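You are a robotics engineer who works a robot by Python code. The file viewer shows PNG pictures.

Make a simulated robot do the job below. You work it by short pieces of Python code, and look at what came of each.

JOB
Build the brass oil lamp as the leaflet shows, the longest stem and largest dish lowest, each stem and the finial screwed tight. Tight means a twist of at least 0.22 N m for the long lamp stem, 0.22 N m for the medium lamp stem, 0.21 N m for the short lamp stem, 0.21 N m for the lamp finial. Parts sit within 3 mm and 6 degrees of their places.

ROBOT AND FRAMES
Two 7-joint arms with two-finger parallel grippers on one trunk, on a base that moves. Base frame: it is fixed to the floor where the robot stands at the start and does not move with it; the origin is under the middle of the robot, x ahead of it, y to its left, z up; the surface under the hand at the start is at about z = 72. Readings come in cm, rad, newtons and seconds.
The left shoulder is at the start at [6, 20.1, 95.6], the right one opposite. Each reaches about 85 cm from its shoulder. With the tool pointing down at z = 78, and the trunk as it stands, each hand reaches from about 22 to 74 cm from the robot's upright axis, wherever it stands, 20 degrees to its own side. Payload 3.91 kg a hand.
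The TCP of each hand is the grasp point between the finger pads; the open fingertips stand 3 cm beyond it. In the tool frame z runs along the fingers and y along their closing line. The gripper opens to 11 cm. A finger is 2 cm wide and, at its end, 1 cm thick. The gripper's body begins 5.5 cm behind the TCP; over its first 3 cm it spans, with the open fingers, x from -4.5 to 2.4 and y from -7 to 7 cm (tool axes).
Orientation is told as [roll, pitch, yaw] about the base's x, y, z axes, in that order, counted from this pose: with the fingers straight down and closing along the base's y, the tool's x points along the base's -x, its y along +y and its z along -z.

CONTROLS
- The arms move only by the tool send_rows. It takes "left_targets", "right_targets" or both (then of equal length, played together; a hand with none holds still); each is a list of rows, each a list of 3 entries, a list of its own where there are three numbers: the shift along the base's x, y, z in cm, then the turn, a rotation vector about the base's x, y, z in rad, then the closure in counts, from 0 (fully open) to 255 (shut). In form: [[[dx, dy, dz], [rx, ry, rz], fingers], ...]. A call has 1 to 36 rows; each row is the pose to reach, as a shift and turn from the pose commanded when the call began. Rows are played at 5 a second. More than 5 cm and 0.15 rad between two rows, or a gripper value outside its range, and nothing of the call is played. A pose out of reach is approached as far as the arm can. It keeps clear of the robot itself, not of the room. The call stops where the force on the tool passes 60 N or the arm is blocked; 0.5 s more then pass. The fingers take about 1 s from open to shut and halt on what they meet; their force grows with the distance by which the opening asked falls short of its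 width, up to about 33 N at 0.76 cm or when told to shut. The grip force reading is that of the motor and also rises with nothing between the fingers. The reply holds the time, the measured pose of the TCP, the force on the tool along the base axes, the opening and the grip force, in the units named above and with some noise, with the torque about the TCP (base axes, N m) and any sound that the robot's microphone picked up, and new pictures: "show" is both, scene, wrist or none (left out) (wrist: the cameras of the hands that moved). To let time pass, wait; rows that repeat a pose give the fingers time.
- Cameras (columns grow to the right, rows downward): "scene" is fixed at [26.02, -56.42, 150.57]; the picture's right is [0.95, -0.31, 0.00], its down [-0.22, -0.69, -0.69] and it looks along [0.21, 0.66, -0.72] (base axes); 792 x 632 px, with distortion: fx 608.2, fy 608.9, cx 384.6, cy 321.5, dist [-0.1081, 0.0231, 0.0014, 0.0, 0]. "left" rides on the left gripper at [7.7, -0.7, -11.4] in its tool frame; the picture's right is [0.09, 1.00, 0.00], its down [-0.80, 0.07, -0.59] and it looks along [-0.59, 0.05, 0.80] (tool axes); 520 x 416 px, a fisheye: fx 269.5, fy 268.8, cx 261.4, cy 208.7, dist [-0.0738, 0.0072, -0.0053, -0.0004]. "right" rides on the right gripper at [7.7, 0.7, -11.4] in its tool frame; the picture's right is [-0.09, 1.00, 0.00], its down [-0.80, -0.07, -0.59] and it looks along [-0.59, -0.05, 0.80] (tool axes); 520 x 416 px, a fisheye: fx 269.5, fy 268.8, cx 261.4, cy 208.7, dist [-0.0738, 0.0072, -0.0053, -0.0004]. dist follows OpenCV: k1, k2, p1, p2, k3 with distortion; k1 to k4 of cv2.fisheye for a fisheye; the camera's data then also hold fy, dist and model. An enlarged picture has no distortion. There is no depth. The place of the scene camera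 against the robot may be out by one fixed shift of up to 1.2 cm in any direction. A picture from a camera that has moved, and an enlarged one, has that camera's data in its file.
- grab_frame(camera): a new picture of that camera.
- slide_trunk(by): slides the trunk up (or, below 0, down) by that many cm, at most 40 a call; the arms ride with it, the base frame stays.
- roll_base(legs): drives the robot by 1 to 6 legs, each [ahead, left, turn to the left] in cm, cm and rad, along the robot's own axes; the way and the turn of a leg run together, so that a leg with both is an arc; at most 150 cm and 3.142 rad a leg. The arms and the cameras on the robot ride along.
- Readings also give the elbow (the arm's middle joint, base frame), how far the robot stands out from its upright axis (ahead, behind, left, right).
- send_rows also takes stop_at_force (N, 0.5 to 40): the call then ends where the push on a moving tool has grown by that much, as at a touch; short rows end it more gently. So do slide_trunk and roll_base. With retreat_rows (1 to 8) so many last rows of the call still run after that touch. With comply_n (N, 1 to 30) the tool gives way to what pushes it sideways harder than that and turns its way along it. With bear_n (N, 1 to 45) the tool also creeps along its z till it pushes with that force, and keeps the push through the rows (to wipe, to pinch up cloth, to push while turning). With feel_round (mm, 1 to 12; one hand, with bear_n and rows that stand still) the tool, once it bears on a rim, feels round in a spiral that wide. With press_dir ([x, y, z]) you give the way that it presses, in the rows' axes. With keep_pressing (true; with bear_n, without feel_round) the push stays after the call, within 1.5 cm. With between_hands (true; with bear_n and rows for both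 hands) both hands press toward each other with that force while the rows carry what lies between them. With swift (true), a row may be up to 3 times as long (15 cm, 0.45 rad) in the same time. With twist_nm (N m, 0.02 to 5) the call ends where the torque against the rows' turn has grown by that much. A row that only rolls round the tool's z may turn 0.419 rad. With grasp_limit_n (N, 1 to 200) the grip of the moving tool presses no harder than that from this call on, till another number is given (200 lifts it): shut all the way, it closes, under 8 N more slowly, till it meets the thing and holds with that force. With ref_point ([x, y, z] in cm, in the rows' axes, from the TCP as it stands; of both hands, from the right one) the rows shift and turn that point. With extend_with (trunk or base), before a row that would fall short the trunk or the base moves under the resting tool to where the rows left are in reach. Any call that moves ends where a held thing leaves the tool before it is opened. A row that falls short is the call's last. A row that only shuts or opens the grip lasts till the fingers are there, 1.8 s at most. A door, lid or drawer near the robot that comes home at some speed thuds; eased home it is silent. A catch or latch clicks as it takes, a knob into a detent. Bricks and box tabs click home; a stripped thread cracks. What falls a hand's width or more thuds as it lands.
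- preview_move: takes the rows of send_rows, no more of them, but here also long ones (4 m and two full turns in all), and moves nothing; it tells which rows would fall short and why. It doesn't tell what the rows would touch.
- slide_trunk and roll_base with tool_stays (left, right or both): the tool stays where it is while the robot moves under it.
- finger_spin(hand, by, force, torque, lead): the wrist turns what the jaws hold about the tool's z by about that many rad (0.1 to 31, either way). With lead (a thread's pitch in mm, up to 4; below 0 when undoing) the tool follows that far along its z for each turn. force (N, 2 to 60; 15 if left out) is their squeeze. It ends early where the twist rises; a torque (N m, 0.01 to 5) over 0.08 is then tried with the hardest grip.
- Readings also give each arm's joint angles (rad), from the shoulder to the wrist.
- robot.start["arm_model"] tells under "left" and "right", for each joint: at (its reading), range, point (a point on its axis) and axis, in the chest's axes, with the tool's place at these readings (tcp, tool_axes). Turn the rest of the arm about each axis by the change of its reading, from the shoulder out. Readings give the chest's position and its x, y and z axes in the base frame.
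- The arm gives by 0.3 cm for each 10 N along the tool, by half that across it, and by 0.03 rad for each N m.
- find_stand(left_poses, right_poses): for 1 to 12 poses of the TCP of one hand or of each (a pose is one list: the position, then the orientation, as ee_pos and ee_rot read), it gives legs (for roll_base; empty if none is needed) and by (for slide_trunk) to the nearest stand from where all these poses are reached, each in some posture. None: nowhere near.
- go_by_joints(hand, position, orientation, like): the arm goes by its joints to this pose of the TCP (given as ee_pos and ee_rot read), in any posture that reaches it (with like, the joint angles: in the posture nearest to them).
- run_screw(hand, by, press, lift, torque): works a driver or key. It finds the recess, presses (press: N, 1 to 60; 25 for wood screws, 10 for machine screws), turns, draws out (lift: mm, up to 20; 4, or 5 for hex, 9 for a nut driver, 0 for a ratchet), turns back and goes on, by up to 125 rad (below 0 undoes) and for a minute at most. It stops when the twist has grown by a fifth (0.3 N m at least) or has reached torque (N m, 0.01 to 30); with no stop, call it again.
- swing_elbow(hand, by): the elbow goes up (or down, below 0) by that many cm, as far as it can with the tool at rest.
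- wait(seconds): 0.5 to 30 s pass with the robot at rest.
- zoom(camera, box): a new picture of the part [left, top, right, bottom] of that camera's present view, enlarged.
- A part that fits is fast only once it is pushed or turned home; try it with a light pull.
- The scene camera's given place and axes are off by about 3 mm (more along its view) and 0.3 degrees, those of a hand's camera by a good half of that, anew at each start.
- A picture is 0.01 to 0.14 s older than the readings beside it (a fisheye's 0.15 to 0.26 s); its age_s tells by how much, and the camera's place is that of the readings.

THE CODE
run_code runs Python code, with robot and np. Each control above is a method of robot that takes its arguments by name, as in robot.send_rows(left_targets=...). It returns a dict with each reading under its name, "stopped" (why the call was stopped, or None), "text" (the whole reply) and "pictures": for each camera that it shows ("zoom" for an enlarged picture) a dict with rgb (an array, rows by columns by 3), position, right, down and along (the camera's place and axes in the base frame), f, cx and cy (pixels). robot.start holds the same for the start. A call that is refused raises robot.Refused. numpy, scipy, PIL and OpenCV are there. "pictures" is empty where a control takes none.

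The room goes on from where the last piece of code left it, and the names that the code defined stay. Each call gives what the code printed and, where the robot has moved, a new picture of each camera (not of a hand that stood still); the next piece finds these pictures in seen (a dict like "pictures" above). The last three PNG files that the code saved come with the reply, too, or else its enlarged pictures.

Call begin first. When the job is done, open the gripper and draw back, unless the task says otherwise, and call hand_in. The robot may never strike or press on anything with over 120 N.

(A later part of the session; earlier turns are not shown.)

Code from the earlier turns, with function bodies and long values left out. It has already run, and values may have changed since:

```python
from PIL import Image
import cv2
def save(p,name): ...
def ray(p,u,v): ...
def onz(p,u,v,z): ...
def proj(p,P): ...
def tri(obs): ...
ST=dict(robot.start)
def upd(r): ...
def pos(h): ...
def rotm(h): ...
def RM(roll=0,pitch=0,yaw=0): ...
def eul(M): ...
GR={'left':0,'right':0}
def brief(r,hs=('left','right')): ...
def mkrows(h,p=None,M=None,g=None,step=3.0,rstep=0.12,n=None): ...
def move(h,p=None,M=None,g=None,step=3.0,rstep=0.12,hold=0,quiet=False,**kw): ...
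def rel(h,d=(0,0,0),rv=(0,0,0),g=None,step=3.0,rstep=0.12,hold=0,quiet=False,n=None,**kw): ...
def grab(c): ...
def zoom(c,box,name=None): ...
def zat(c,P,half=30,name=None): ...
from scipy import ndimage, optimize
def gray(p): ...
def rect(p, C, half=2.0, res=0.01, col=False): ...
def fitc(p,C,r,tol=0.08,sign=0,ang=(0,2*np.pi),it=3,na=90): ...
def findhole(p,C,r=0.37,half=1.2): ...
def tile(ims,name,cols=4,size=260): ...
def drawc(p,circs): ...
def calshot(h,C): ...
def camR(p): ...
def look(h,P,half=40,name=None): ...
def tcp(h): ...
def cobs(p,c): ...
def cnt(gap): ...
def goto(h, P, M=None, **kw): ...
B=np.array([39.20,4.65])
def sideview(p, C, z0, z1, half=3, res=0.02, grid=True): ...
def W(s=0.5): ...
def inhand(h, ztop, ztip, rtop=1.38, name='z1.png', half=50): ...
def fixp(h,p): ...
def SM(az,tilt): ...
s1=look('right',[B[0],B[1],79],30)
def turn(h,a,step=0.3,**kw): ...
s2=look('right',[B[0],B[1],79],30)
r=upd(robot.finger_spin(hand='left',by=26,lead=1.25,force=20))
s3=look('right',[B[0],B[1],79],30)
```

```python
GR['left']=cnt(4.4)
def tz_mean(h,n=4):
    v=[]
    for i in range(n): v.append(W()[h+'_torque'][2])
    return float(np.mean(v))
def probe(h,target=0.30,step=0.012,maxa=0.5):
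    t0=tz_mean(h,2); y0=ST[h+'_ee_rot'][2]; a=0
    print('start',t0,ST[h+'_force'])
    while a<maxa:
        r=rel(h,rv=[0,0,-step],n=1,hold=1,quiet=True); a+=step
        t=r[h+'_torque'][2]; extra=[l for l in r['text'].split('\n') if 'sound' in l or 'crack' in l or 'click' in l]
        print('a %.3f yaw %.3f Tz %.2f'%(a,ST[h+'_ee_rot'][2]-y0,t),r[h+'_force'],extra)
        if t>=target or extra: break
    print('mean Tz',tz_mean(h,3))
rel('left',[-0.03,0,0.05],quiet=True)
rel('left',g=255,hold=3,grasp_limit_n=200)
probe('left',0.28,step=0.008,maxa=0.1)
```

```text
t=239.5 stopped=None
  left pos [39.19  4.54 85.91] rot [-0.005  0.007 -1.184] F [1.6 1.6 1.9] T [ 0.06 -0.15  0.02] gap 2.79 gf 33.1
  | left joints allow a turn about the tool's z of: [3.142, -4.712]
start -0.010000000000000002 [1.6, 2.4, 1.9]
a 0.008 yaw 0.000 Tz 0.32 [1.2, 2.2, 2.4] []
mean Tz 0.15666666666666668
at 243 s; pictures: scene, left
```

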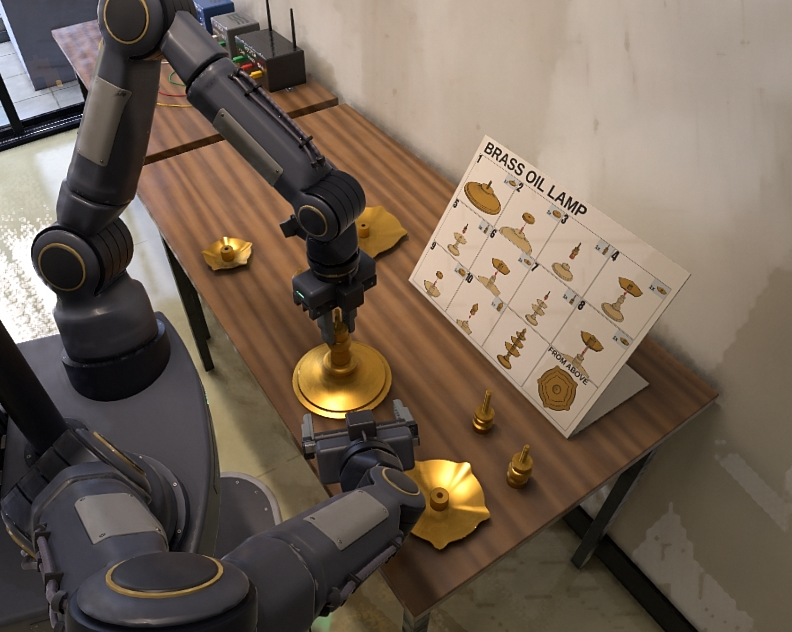

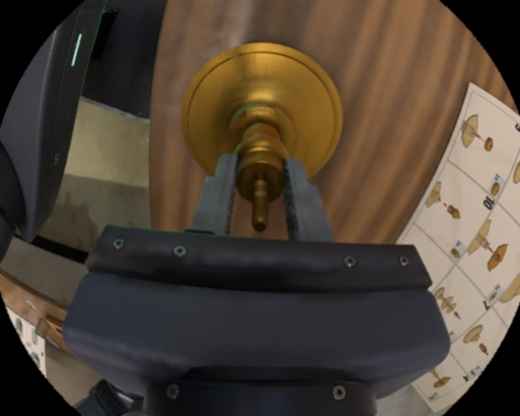

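```python
for i in range(5):
    r=rel('left',rv=[0,0,-0.004],n=1,hold=1,quiet=True); print(r['time'],r['left_torque'],r['left_ee_rot'],r['stopped'],[l for l in r['text'].split('\n') if 'ound' in l])
    if r['left_torque'][2]>0.38: break
for i in range(3):
    r=W(); print(r['time'],r['left_torque'],r['left_ee_rot'])
```

```text
243.0 [-0.11, 0.18, 0.17] [-0.007, 0.009, -1.188] None []
243.7 [0.04, -0.14, 0.28] [-0.006, 0.004, -1.191] None []
244.2 [0.09, -0.15, 0.26] [-0.006, 0.004, -1.192] None []
244.7 [0.03, -0.01, 0.37] [-0.005, 0.006, -1.199] None []
245.2 [-0.12, 0.14, 0.22] [-0.005, 0.006, -1.201] None []
245.7 [0.09, -0.08, 0.33] [-0.004, 0.005, -1.2]
246.2 [0.01, -0.05, 0.32] [-0.006, 0.006, -1.203]
246.7 [0.11, -0.18, 0.26] [-0.006, 0.006, -1.203]
at 247 s; pictures: scene
```

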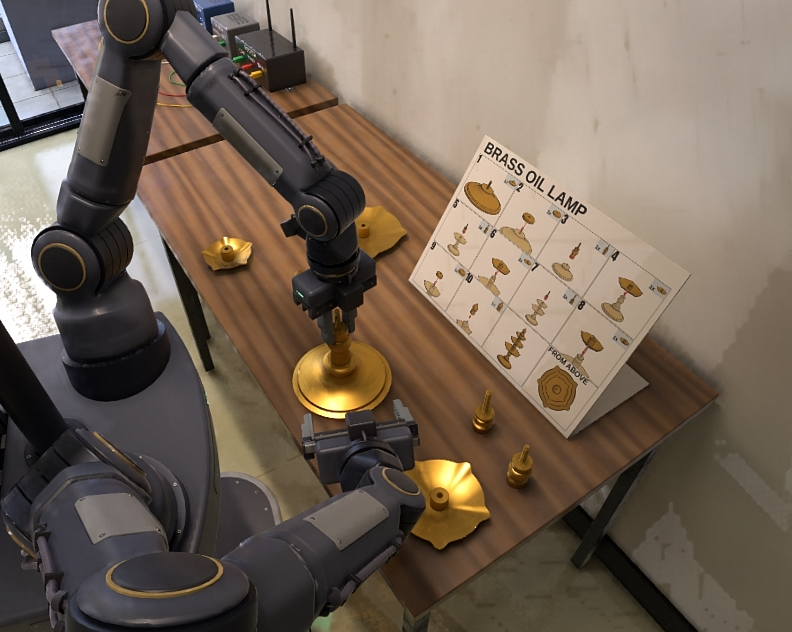

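```python
rel('left',rv=[0,0,0.008],n=1,quiet=True)
rel('left',g=cnt(4.6),hold=2,quiet=True)
rel('left',[0,0,8],step=2,quiet=True); W()
p=look('left',[B[0],B[1],85.5],45)
c=fitc(p,[B[0],B[1],84.3],1.38,0.15,it=4); c2=fitc(p,[c[0][0],c[0][1],88.0],0.29,0.1); print(c,c2)
s4=look('right',[B[0],B[1],83],60)
Image.fromarray(np.hstack([sideview(s4,B,76,89,half=3,res=0.025),drawc(p,[c[:2],c2[:2]])])).save('z1.png')
LD=np.array([53.48,39.47])
move('left',[50,35,94],RM(yaw=0),quiet=True)
goto('left',[LD[0],LD[1],86],RM(),quiet=True); W()
pd=look('left',[LD[0],LD[1],73.5],105)
Image.fromarray(rect(pd,[LD[0],LD[1],74.0],10,0.03,True)).save('z2.png')
```

```text
(array([39.269,  4.611, 84.3  ]), np.float64(1.3870490234045725), 0.0031570951621502363) (array([39.29 ,  4.571, 88.   ]), np.float64(0.29346770476309153), 0.0031415184552499864)
at 255 s; pictures: scene, left, z1.png, z2.png
```

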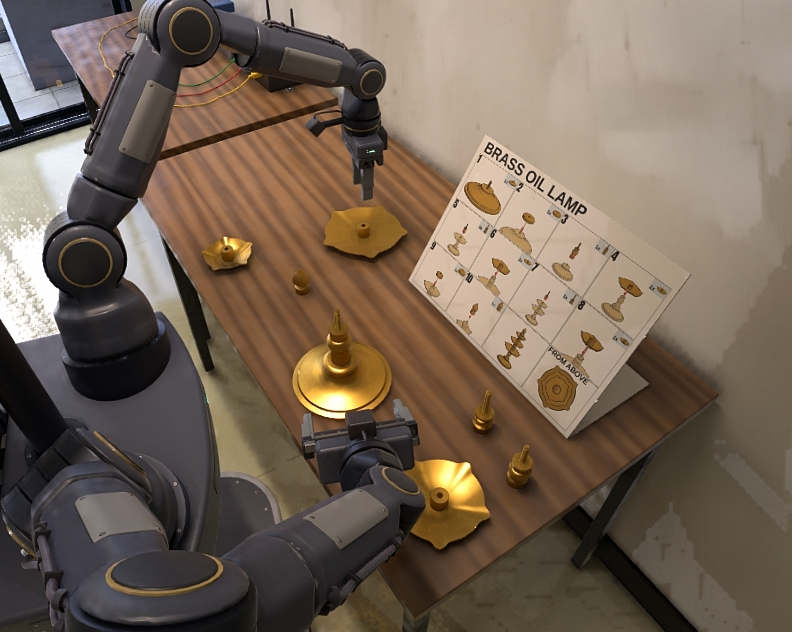

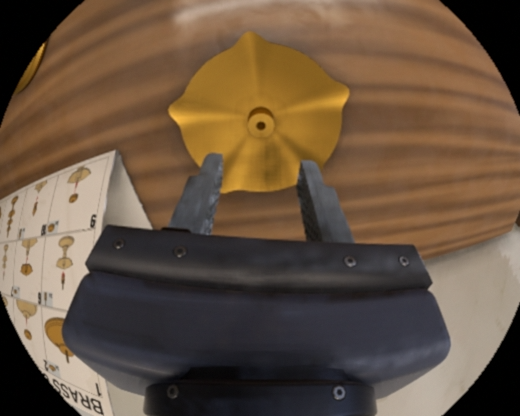

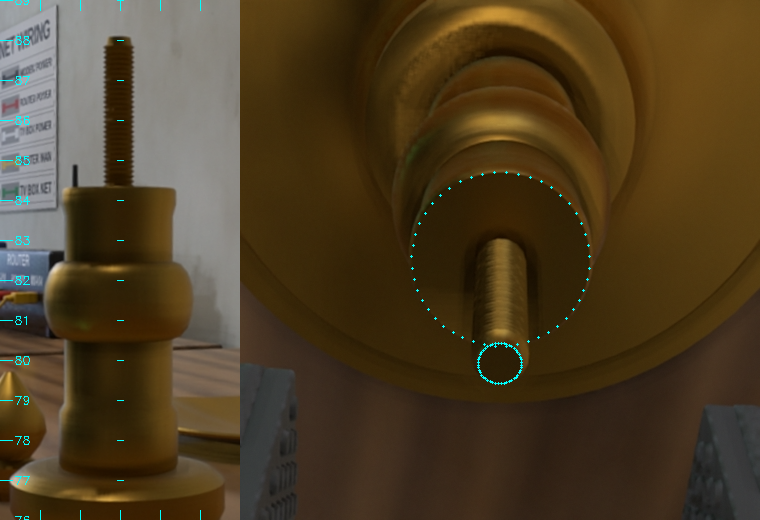

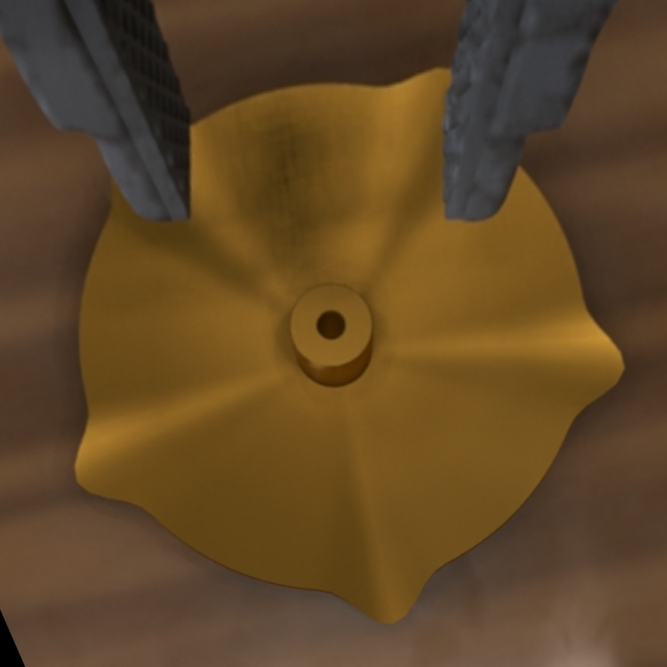

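```python
B=np.array([39.25,4.58])
hh=findhole(pd,[LD[0],LD[1],74.5],0.43); print(hh,pd['tcp'])
rel('left',[hh[0][0]-pd['tcp'][0],hh[0][1]-pd['tcp'][1],-8],g=cnt(4.2),step=2,quiet=True)
t=tcp('left'); rel('left',[0,0,75.85-t[2]],step=0.3,stop_at_force=3); W()
def hubcheck(h,ztop,rh=1.22,name='z1.png',half=45):
    t=tcp(h); p=look(h,[t[0],t[1],ztop],half)
    c=fitc(p,[t[0],t[1],ztop],rh,0.2,it=5); c2=fitc(p,c[0],0.433,0.08)
    print('hub-tcp',c[0]-t,round(c[1],3),round(c[2],4),'hole-tcp',c2[0]-t,round(c2[1],3),round(c2[2],4),'tcp',t)
    Image.fromarray(drawc(p,[c[:2],c2[:2]])).save(name); return c2[0]-t
d=hubcheck('left',74.5)
```

```text
(array([53.559, 39.519, 74.5  ]), np.float64(0.41542676781915894), 0.00978035455405335, 0.9553989171981812) [53.562 39.442 86.145]
t=258.3 stopped=None
  left pos [53.38 39.54 75.86] rot [ 0.003 -0.001  0.003] F [0.1 0.1 0.6] T [ 0.03  0.02 -0.02] gap 4.18 gf 0.0
  | left joints allow a turn about the tool's z of: [3.142, -4.014]
hub-tcp [ 0.082 -0.031 -1.384] 1.185 0.003 hole-tcp [ 0.081 -0.033 -1.384] 0.432 0.0017 tcp [53.372 39.52  75.884]
at 259 s; pictures: scene, left, z1.png
```

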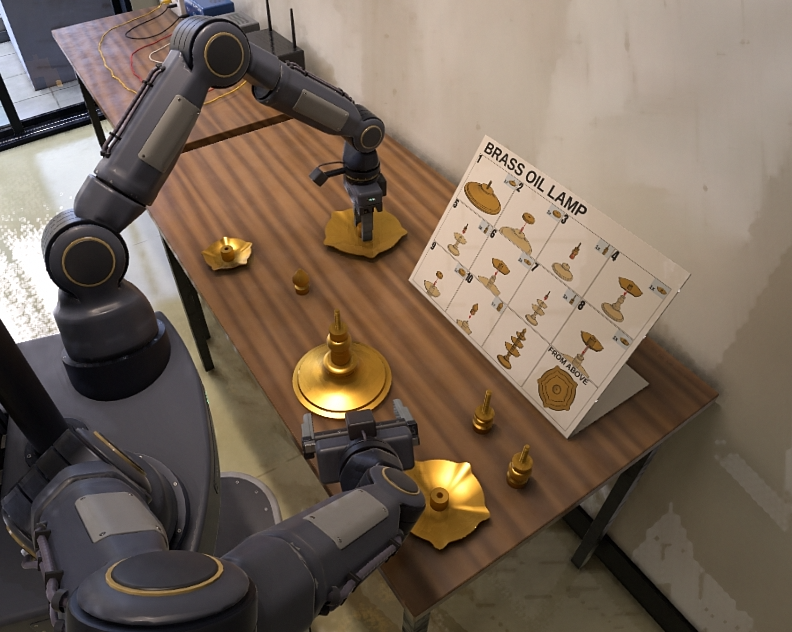

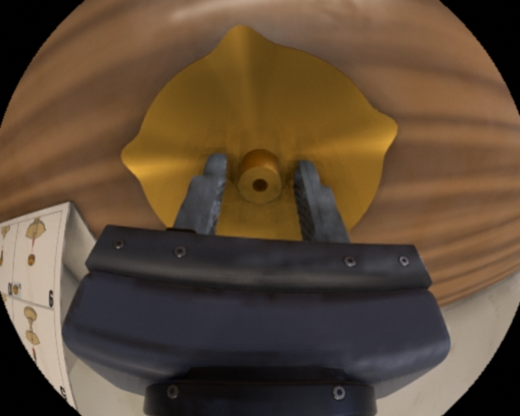

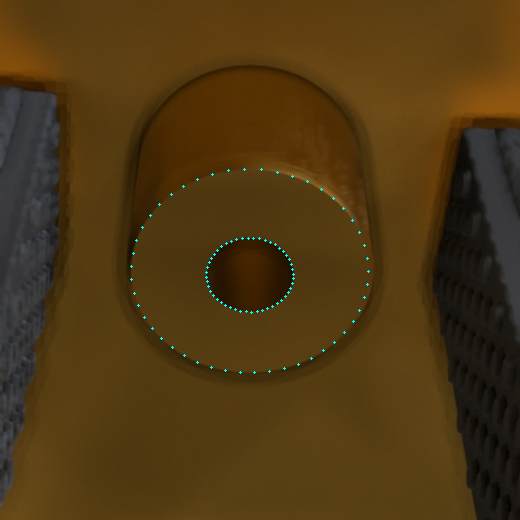

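```python
rel('left',[0.07,-0.03,0],quiet=True)
rel('left',g=255,hold=3); W()
dz=74.5-tcp('left')[2]; print(dz)
d=hubcheck('left',tcp('left')[2]+dz,1.185)
rel('left',[0,0,1.2],n=8,hold=2); W()
d=hubcheck('left',tcp('left')[2]+dz,1.185)
```

```text
t=260.6 stopped=None
  left pos [53.68 39.49 75.89] rot [0.003 0.001 0.003] F [-1.4  0.   0.1] T [ 0.01 -0.03 -0.01] gap 2.43 gf 33.5
  | left joints allow a turn about the tool's z of: [3.142, -3.84]
-1.3905717581761792
hub-tcp [-0.001 -0.004 -1.391] 1.188 0.0064 hole-tcp [-0.005 -0.006 -1.391] 0.432 0.0019 tcp [53.64  39.525 75.891]
t=263.2 stopped=None
  left pos [53.6  39.54 77.11] rot [0.003 0.001 0.003] F [ 0.9 -0.7 -4.5] T [ 0.05 -0.01 -0.01] gap 2.43 gf 32.6
  | left joints allow a turn about the tool's z of: [3.142, -3.84]
hub-tcp [ 0.002 -0.002 -1.391] 1.191 0.0075 hole-tcp [-0.003 -0.003 -1.391] 0.432 0.0017 tcp [53.636 39.538 77.161]
at 264 s; pictures: scene, left, z1.png
```

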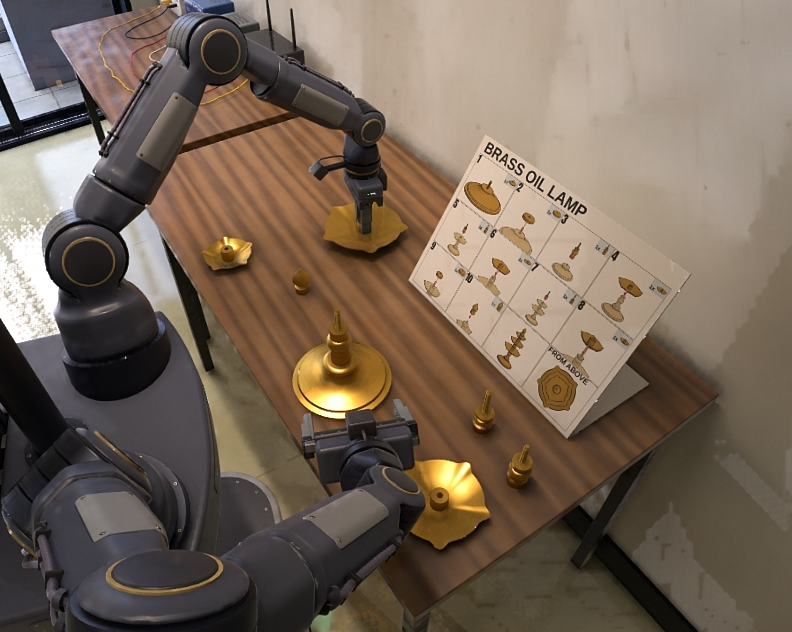

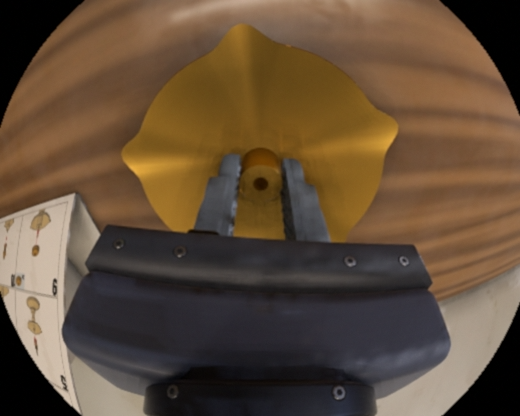

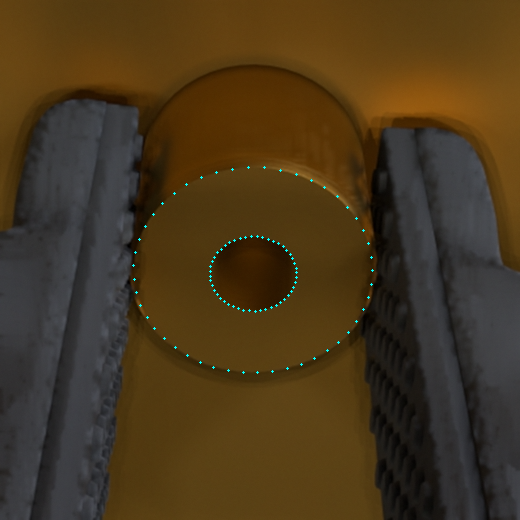

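```python
rel('left',[-2,0,17],step=0.8,quiet=True)
goto('left',[B[0],B[1],93.5],RM(yaw=0),step=1.3); W()
d=hubcheck('left',tcp('left')[2]+dz,1.185)
s5=look('right',[B[0],B[1],87],70)
Image.fromarray(sideview(s5,B,82,94,half=9,res=0.02)).save('z2.png')
```

```text
t=275.5 stopped=None
  left pos [39.32  4.65 93.65] rot [0.005 0.001 0.003] F [ 0.5  1.4 -4.7] T [-0.03  0.   -0.01] gap 2.43 gf 32.8
  | left joints allow a turn about the tool's z of: [4.363, -3.491]
hub-tcp [-0.    -0.006 -1.391] 1.189 0.0065 hole-tcp [-0.008 -0.005 -1.391] 0.432 0.002 tcp [39.334  4.618 93.596]
at 276 s; pictures: scene, left, z1.png, z2.png
```

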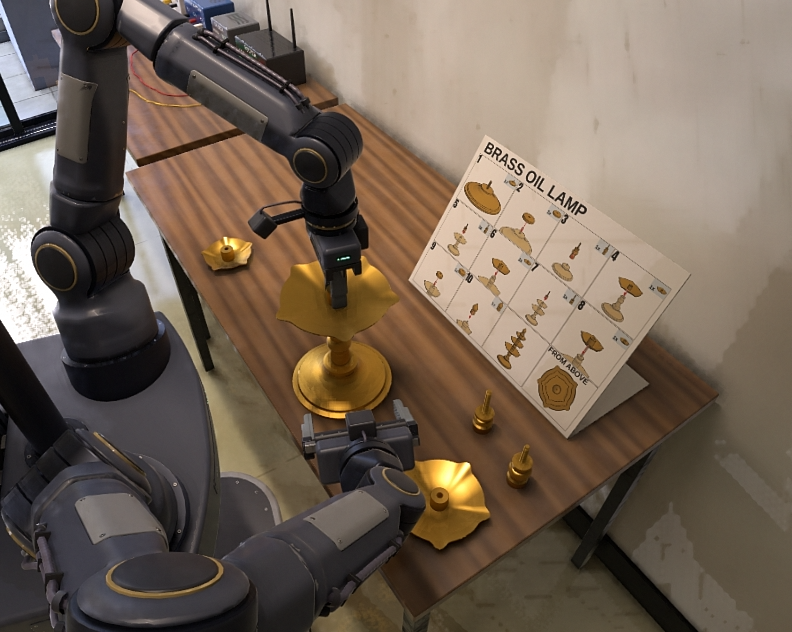

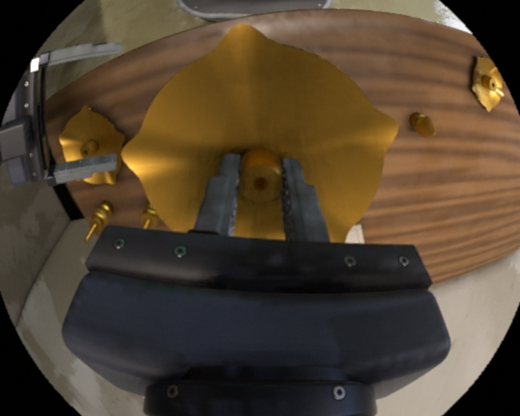

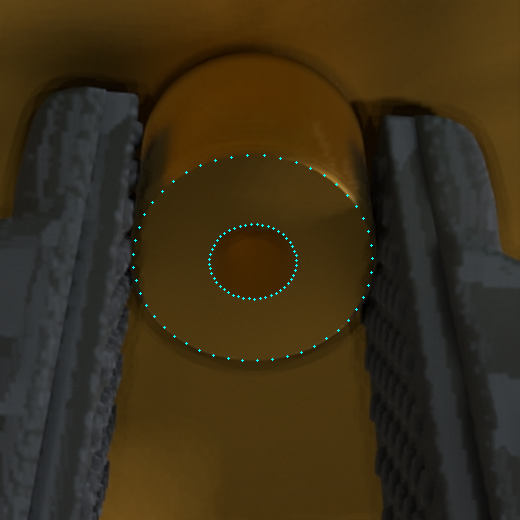

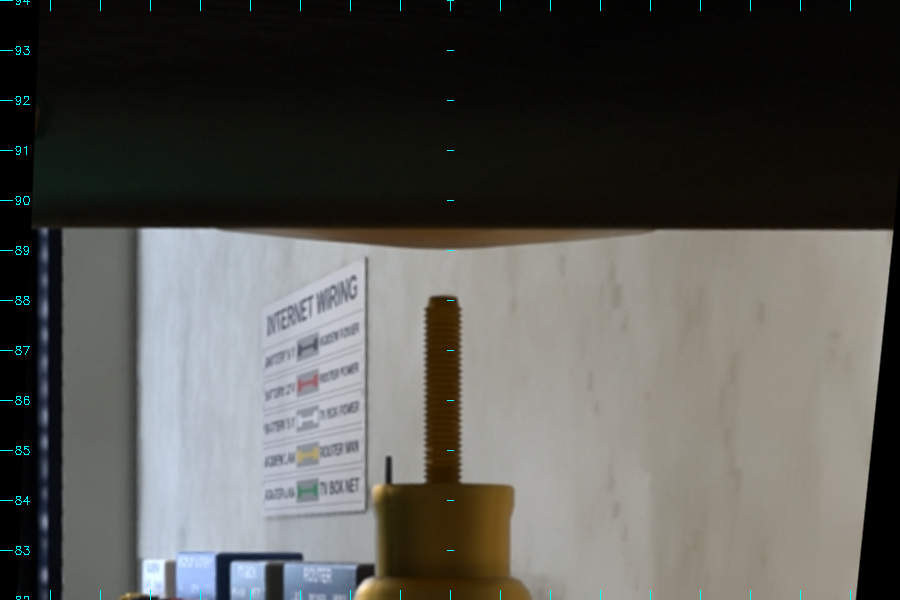

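```python
rel('left',[-0.07,-0.04,-1.3],rv=[-0.003,0,0],step=0.4,stop_at_force=3); W()
s5=look('right',[B[0],B[1],88],22)
Image.fromarray(sideview(s5,B,86.5,89.5,half=2,res=0.005)).save('z2.png'); print(tcp('left'))
```

```text
t=277.2 stopped=None
  left pos [39.27  4.57 92.14] rot [0.005 0.001 0.003] F [ 0.2 -0.6 -5.2] T [0.   0.   0.03] gap 2.43 gf 33.0
  | left joints allow a turn about the tool's z of: [4.363, -3.491]
[39.256  4.54  92.257]
at 278 s; pictures: scene, left, z2.png
```

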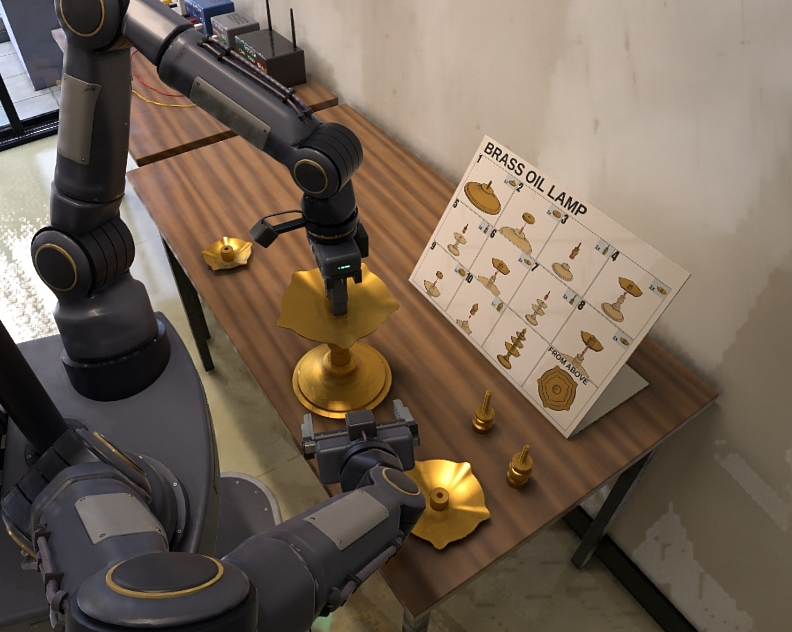

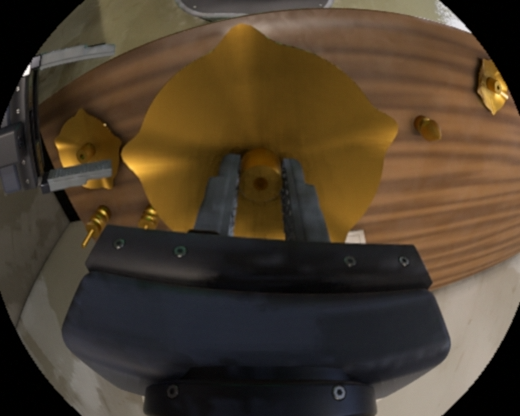

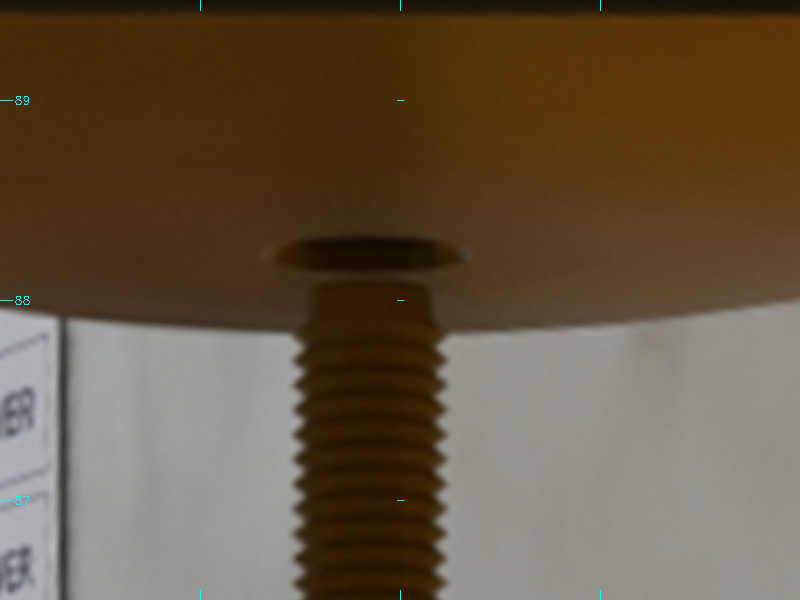

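```python
r=rel('left',[0.015,0,-4.3],n=28,stop_at_force=6); W(); print(tcp('left'))
s5=look('right',[B[0],B[1],85],45)
Image.fromarray(sideview(s5,B,81,89,half=5,res=0.0125)).save('z2.png')
```

```text
t=283.9 stopped=stopped in row 28 (left hand): the force on the tool changed by as much as was asked; the commanded pose now lies on the row's line, as far along as the tool got
  left pos [39.22  4.51 88.25] rot [0.005 0.001 0.003] F [ 0.1  0.1 -4. ] T [ 0.01 -0.02  0.04] gap 2.43 gf 33.1
  | left joints allow a turn about the tool's z of: [4.363, -3.491]
  | stopped in row 28 (left hand): the force on the tool changed by as much as was asked; the commanded pose now lies on the row's line, as far along as the tool got
[39.215  4.498 88.209]
at 284 s; pictures: scene, left, z2.png
```

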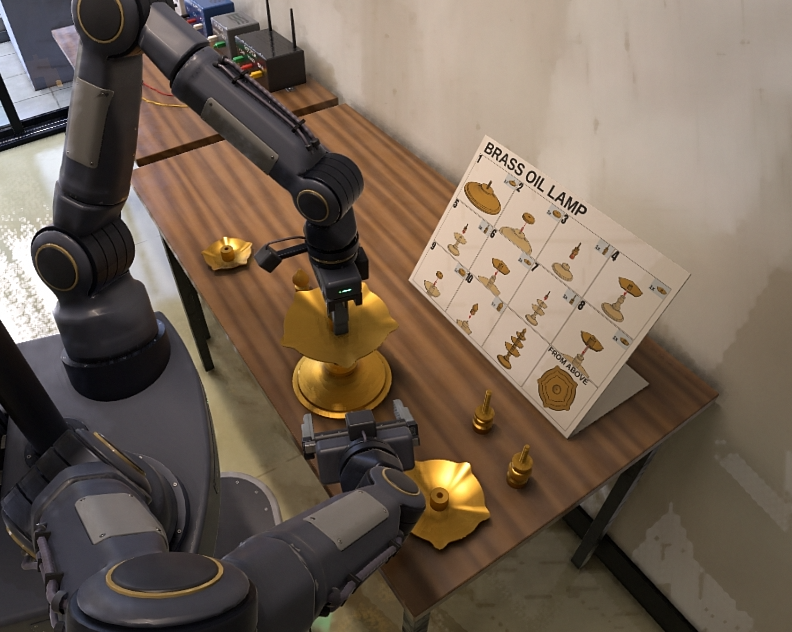

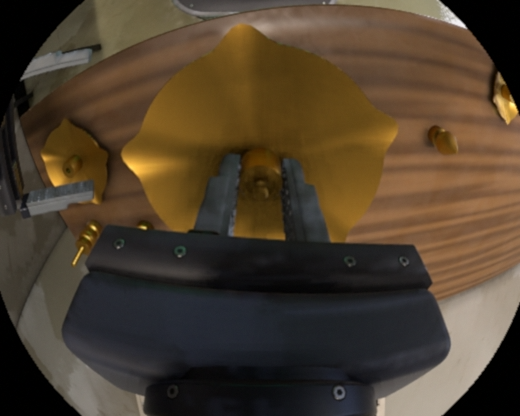

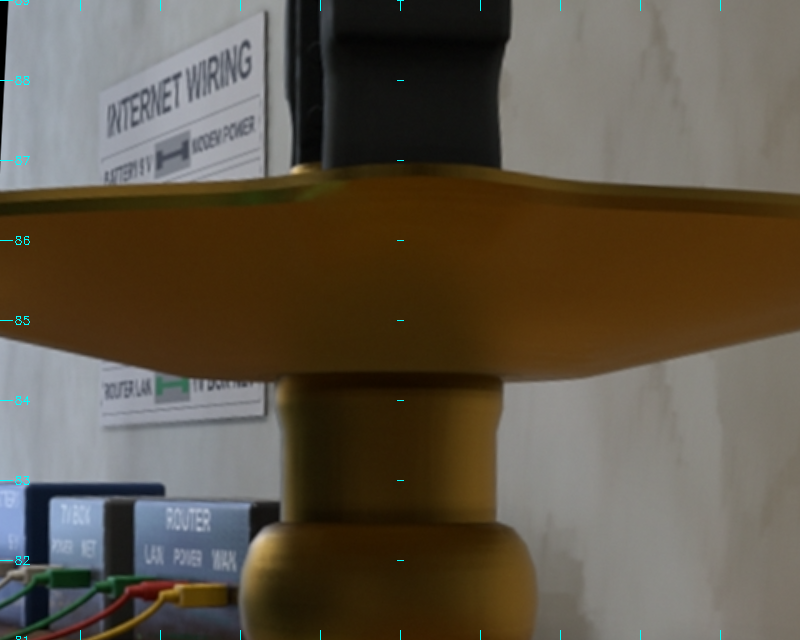

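```python
rel('left',[0,0,-0.08],quiet=True)
rel('left',g=cnt(4.2),hold=2,quiet=True)
rel('left',[0,0,5],step=2,quiet=True)
rel('left',[5,0,7],g=0,step=2,hold=2,quiet=True); W()
def spouts(p,C,z,R,H=1.22,half=None,res=0.03,wid=11):
    # fit centre and spout azimuth (deg, mod 72) of a dish rim by edge strength
    half=half or R+2.6
    I=rect(p,[C[0],C[1],z],half,res,True); G=I.astype(np.float32)
    gm=np.sqrt(sum(ndimage.gaussian_gradient_magnitude(G[...,k],1.5)**2 for k in range(3))); gm=np.minimum(gm,np.percentile(gm,98))
    n=(I.shape[0]-1)/2
    def pts(x):
        a=np.radians(x[2]+72*np.arange(5))[:,None]+np.radians(np.linspace(-wid,wid,23))[None]
        r=R+x[3]+H*np.cos(np.linspace(-1,1,23)*np.pi/2)[None]**2+0*a
        b=np.radians(x[2]+72*np.arange(5))[:,None]+np.radians(np.linspace(wid+2,70-wid,12))[None]
        a=np.r_[a.ravel(),b.ravel()]; r=np.r_[r.ravel(),np.full(b.size,R+x[3])]
        return n-(x[0]+r*np.cos(a))/res,n-(x[1]+r*np.sin(a))/res
    def sc(x): return -ndimage.map_coordinates(gm,pts(x),order=1,mode='nearest').mean()
    best=min(([dx,dy,a,0] for a in np.arange(0,72,1.5) for dx in np.arange(-.3,.31,.1) for dy in np.arange(-.3,.31,.1)),key=sc)
    s=optimize.minimize(sc,best,method='Nelder-Mead',options=dict(initial_simplex=np.array(best)+np.vstack([np.zeros(4),np.diag([.05,.05,1,.08])])))
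    I=np.ascontiguousarray(I)
    for i,j in zip(*pts(s.x)): cv2.circle(I,(int(round(j)),int(round(i))),1,(0,255,255),-1)
    print('dish centre',C[0]+s.x[0],C[1]+s.x[1],'az %.1f'%(s.x[2]%72),'R %.2f'%(R+s.x[3]),'score %.2f'%-s.fun)
    return s.x[2]%72,I
pt=look('left',[B[0],B[1],86],95)
az,I=spouts(pt,B,86.2,7.55); Image.fromarray(I).save('z1.png')
```

```text
dish centre 39.282378407439715 4.528618430547407 az 47.1 R 7.72 score 7.95
at 289 s; pictures: scene, left, z1.png
```

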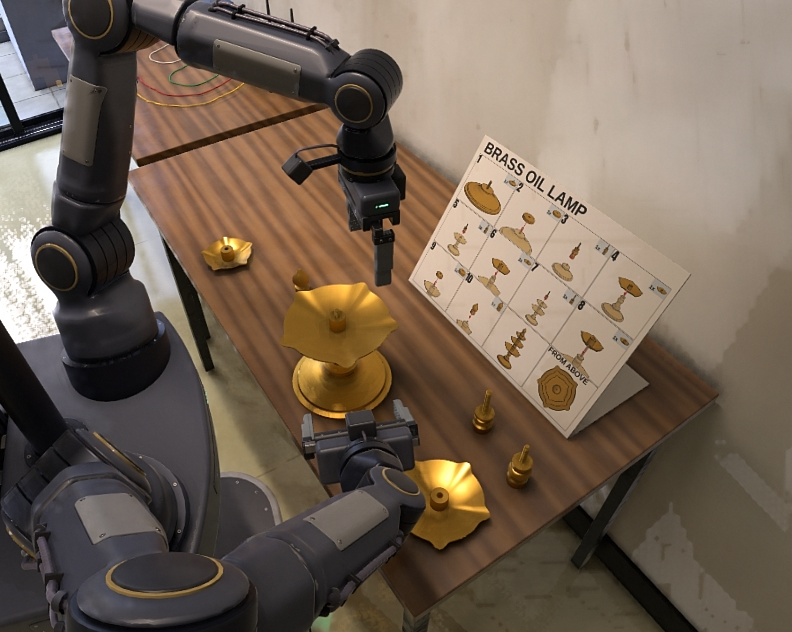

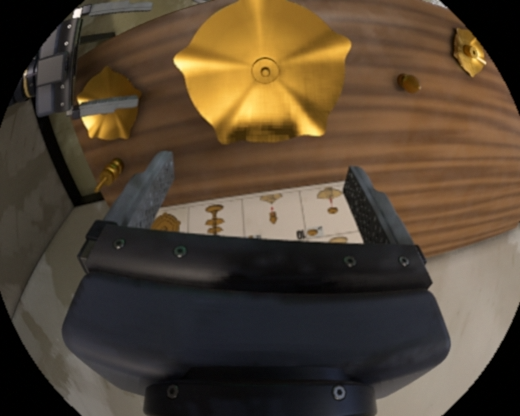

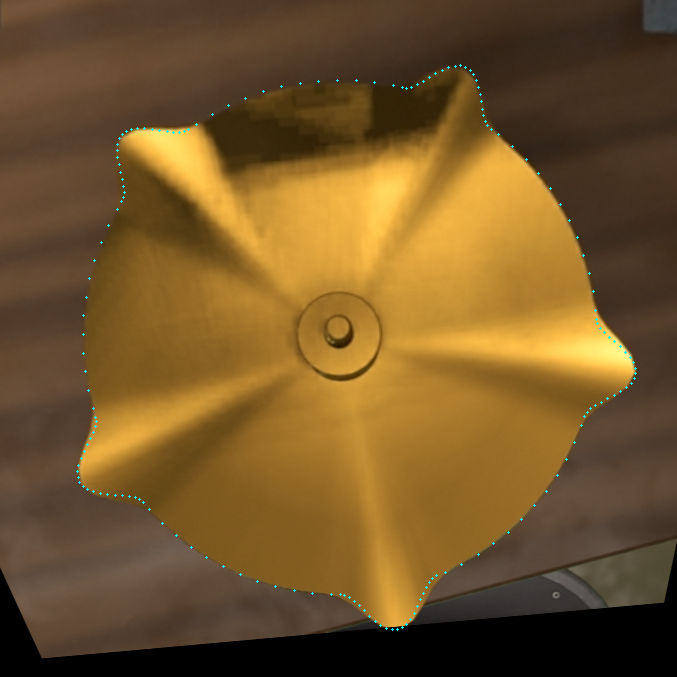

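```python
move('left',[39,24,98],RM(yaw=-0.7),quiet=True)
rows=mkrows('left',[37,22,91],SM(-1.45,1.05)); print(robot.preview_move(left_targets=rows)['text'])
move('left',[37,22,91],SM(-1.45,1.05))
rel('right',[3,-5,1],quiet=True)
rows=mkrows('right',[45,-20,84.5],SM(0.25,0.95)); print(robot.preview_move(right_targets=rows)['text'])
move('right',[45,-20,84.5],SM(0.25,0.95)); W()
MS=np.array([57.9,-20.75]); SS=np.array([56.8,-10.9])
g1=look('right',[MS[0],MS[1],76.5],60); g2=look('right',[SS[0],SS[1],76.5],60)
Image.fromarray(np.hstack([sideview(g1,MS,71,83),sideview(g2,SS,71,83)])).save('z1.png'); print(g1['position'])
```

```text
every row is in reach
t=294.4 stopped=None
  left pos [36.85 21.9  90.91] rot [ 0.005 -1.049 -1.449] F [0.3 0.6 0.4] T [ 0.01 -0.01  0.02] gap 10.96 gf 0.1
  | left joints allow a turn about the tool's z of: [0.698, -5.585]
every row is in reach
t=297.9 stopped=None
  right pos [ 45.2  -19.86  84.47] rot [-0.003 -0.953  0.247] F [-0.5 -0.9 -0.4] T [-0.01  0.01  0.03] gap 10.98 gf 0.1
  | right joints allow a turn about the tool's z of: [5.585, -4.712]
[ 31.642 -22.697  84.777]
at 298 s; pictures: scene, right, left, z1.png
```

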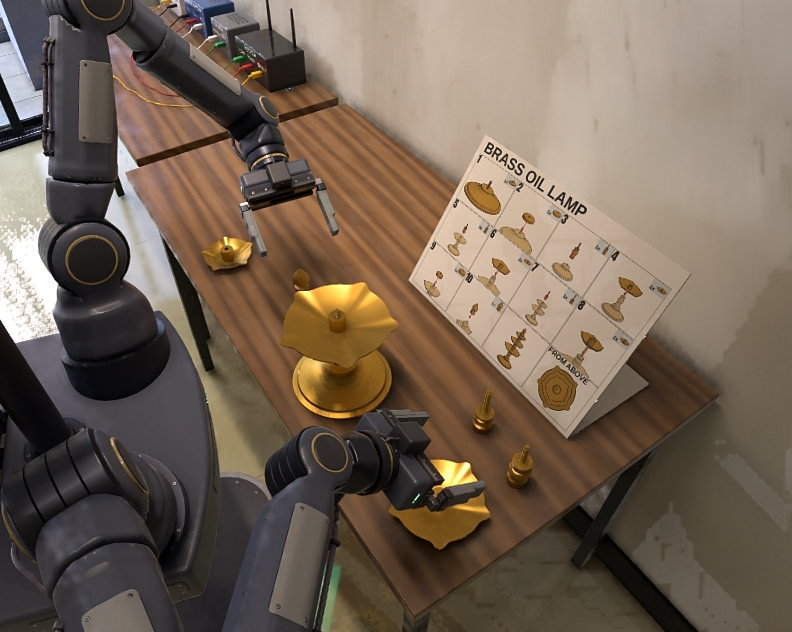

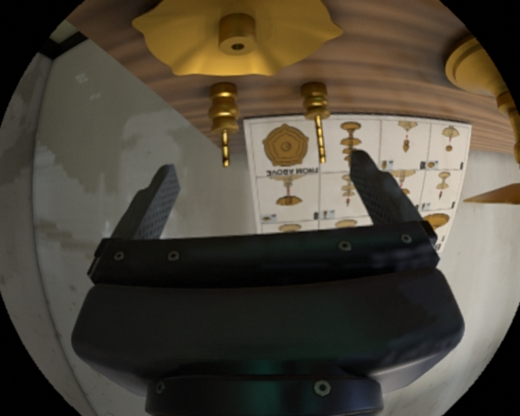

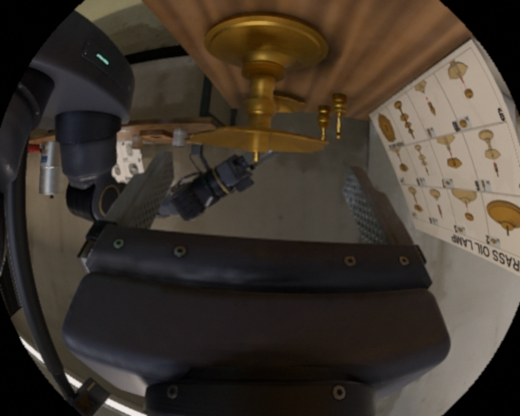

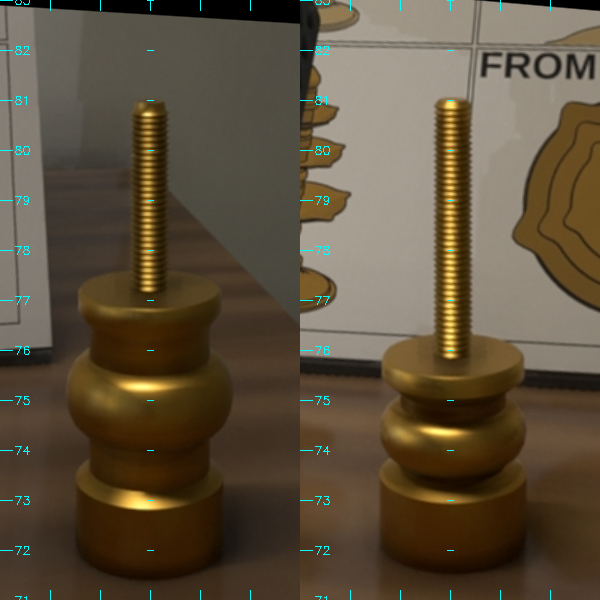

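```python
move('right',[52,-20.7,90],RM(),g=cnt(5.5),quiet=True)
goto('right',[MS[0],MS[1],86],RM()); W()
def stemcheck(h,C,ztop,ztip,name='z1.png',half=45):
    p=look(h,[C[0],C[1],(ztop+ztip)/2-0.3],half); t=p['tcp']
    c=fitc(p,[C[0],C[1],ztop],1.38,0.2,it=5); c2=fitc(p,[c[0][0],c[0][1],ztip],0.29,0.1,it=3)
    print('top',c[0],c[0]-t,round(c[1],3),round(c[2],4),'tip',c2[0],c2[0]-t,round(c2[1],3),round(c2[2],4),'tcp',t)
    Image.fromarray(drawc(p,[c[:2],c2[:2]])).save(name); return c[0]-t,c2[0]-t
a,b=stemcheck('right',MS,77.2,80.95)
```

```text
t=301.7 stopped=None
  right pos [ 57.95 -20.62  85.72] rot [-0.004 -0.002 -0.007] F [0.2 0.7 0.4] T [0.03 0.   0.  ] gap 5.55 gf 0.1
  | right joints allow a turn about the tool's z of: [5.76, -0.524]
top [ 57.933 -20.756  77.2  ] [ 0.009 -0.146 -8.566] 1.379 0.0025 tip [ 57.928 -20.76   80.95 ] [ 0.004 -0.15  -4.816] 0.293 0.0025 tcp [ 57.925 -20.61   85.766]
at 302 s; pictures: scene, right, z1.png
```

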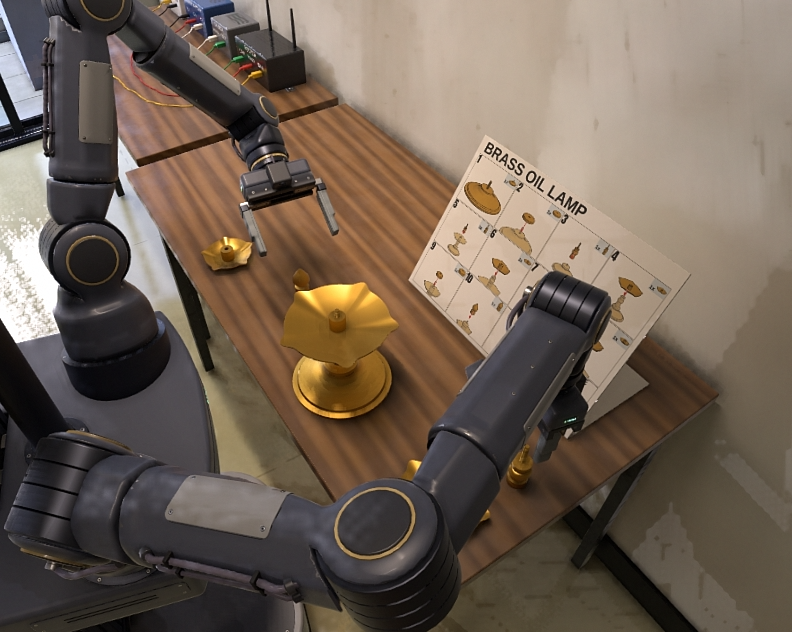

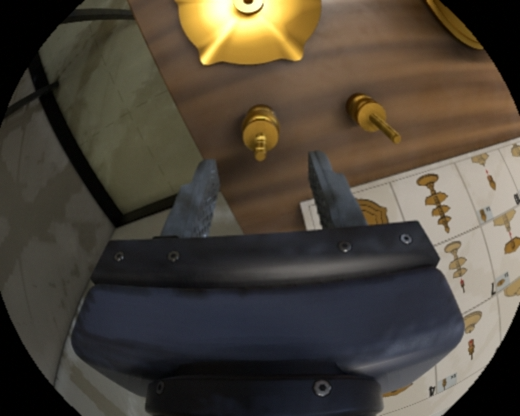

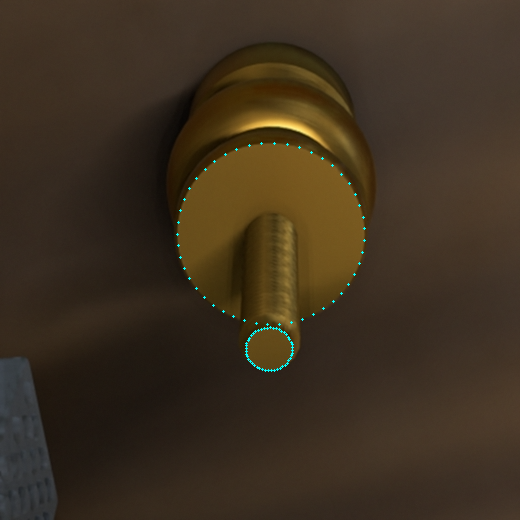

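```python
print(ST['right_joint angles'],ST['right_elbow'],ST['left_joint angles'],ST['left_elbow'],ST['chest position'])
r=upd(robot.swing_elbow(hand='right',by=20)); brief(r,('right',)); print(ST['right_joint angles'],ST['right_elbow'])
```

```text
[0.492, 1.082, 1.166, 1.251, 1.878, -1.585, -2.513] [32.4, -38.63, 105.81] [0.337, 0.286, -0.211, 2.011, 0.749, 1.26, -2.409] [14.73, 34.26, 125.02] [0.09, 0.1, 95.76]
t=304.5 stopped=None
  right pos [ 57.94 -20.59  85.73] rot [-0.003 -0.004 -0.007] F [ 0.3 -0.6  0.2] T [ 0.03  0.   -0.01] gap 5.55 gf 0.1
  | right hand out of reach, approached as far as the arm can: row 1
[-0.122, 0.782, -0.106, 1.251, 2.836, -1.14, -2.958] [29.77, -25.57, 119.56]
at 304 s; pictures: scene
```

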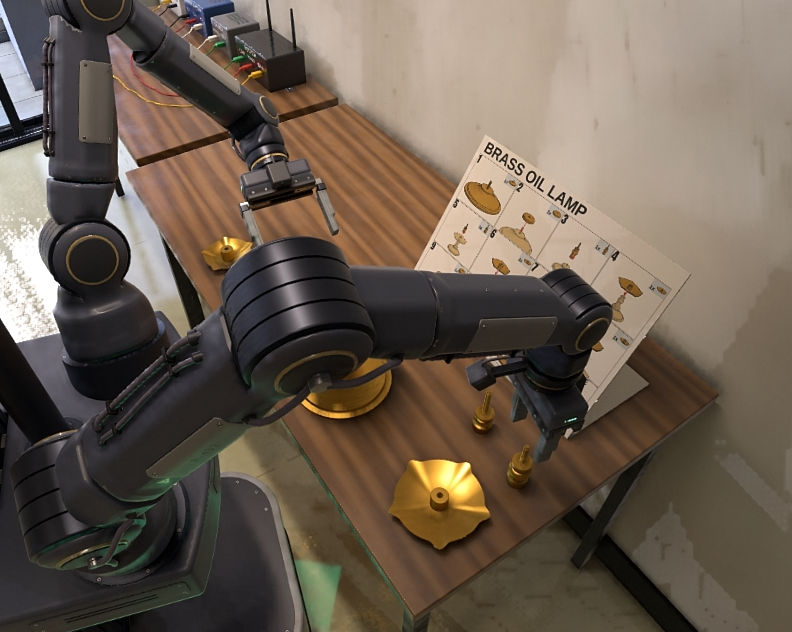

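```python
rel('right',[-3,-2,10],quiet=True)
move('right',[45,-26,106])
r=upd(robot.go_by_joints(hand='right',position=[45,-24,106],orientation=[0,0,0],like=[-0.2,0.45,0.2,1.35,-0.35,1.55,0.3])); brief(r,('right',)); print(ST['right_joint angles'],ST['right_elbow'])
```

```text
t=307.4 stopped=None
  right pos [ 44.99 -25.98 105.87] rot [-0.003 -0.004 -0.007] F [ 0.2 -0.3 -0.4] T [ 0.01 -0.01  0.  ] gap 5.55 gf 0.1
  | right joints allow a turn about the tool's z of: [5.934, -0.175]
t=312.9 stopped=None
  right pos [ 45.01 -24.   105.92] rot [-0.002 -0.001  0.   ] F [ 0.3 -0.3 -0.6] T [-0.01  0.01 -0.01] gap 5.55 gf 0.1
[-0.051, 0.253, 0.166, 1.398, -0.386, 1.571, 0.227] [14.59, -31.11, 126.78]
at 313 s; pictures: scene, right
```

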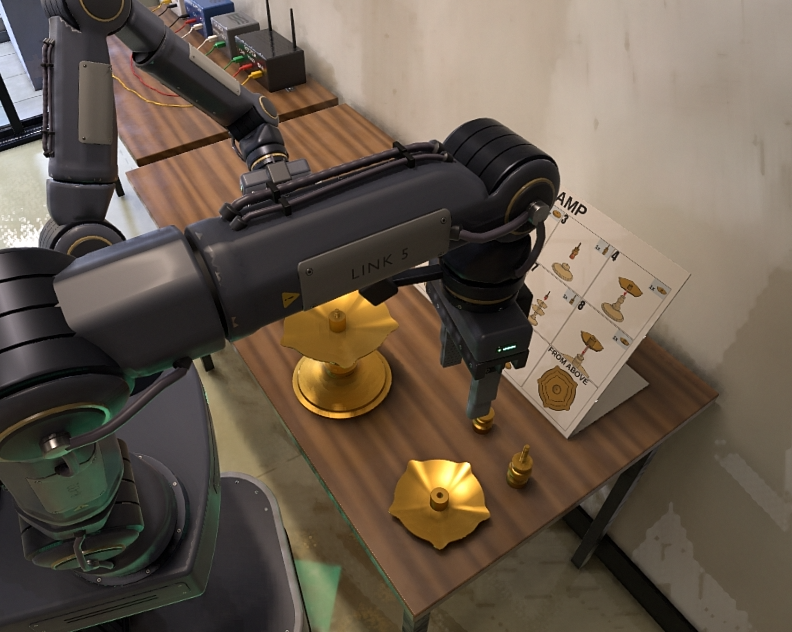

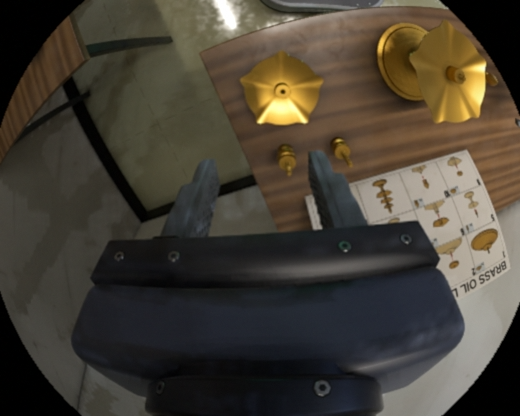

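```python
MS=np.array([57.93,-20.76])
goto('right',[MS[0],MS[1],86],RM(),quiet=True); W()
a,b=stemcheck('right',MS,77.2,80.95)
t=tcp('right')
rel('right',[a[0],a[1],77.0-t[2]],step=1.5,stop_at_force=4); W()
a,b=stemcheck('right',MS,77.2,80.95,half=55)
```

```text
top [ 57.922 -20.804  77.2  ] [ 0.043 -0.061 -8.798] 1.385 0.0022 tip [ 57.922 -20.808  80.95 ] [ 0.043 -0.065 -5.048] 0.295 0.0024 tcp [ 57.879 -20.743  85.998]
t=320.1 stopped=None
  right pos [ 57.96 -20.8   76.93] rot [-0.002 -0.001  0.   ] F [ 1.3  0.7 -0.3] T [-0.01  0.07  0.02] gap 5.55 gf 0.1
  | right joints allow a turn about the tool's z of: [3.491, -3.491]
top [ 57.9   -20.676  77.2  ] [-0.089  0.104  0.135] 1.378 0.0061 tip [ 57.915 -20.716  80.95 ] [-0.074  0.065  3.885] 0.239 0.0173 tcp [ 57.989 -20.781  77.065]
at 321 s; pictures: scene, right, z1.png
```

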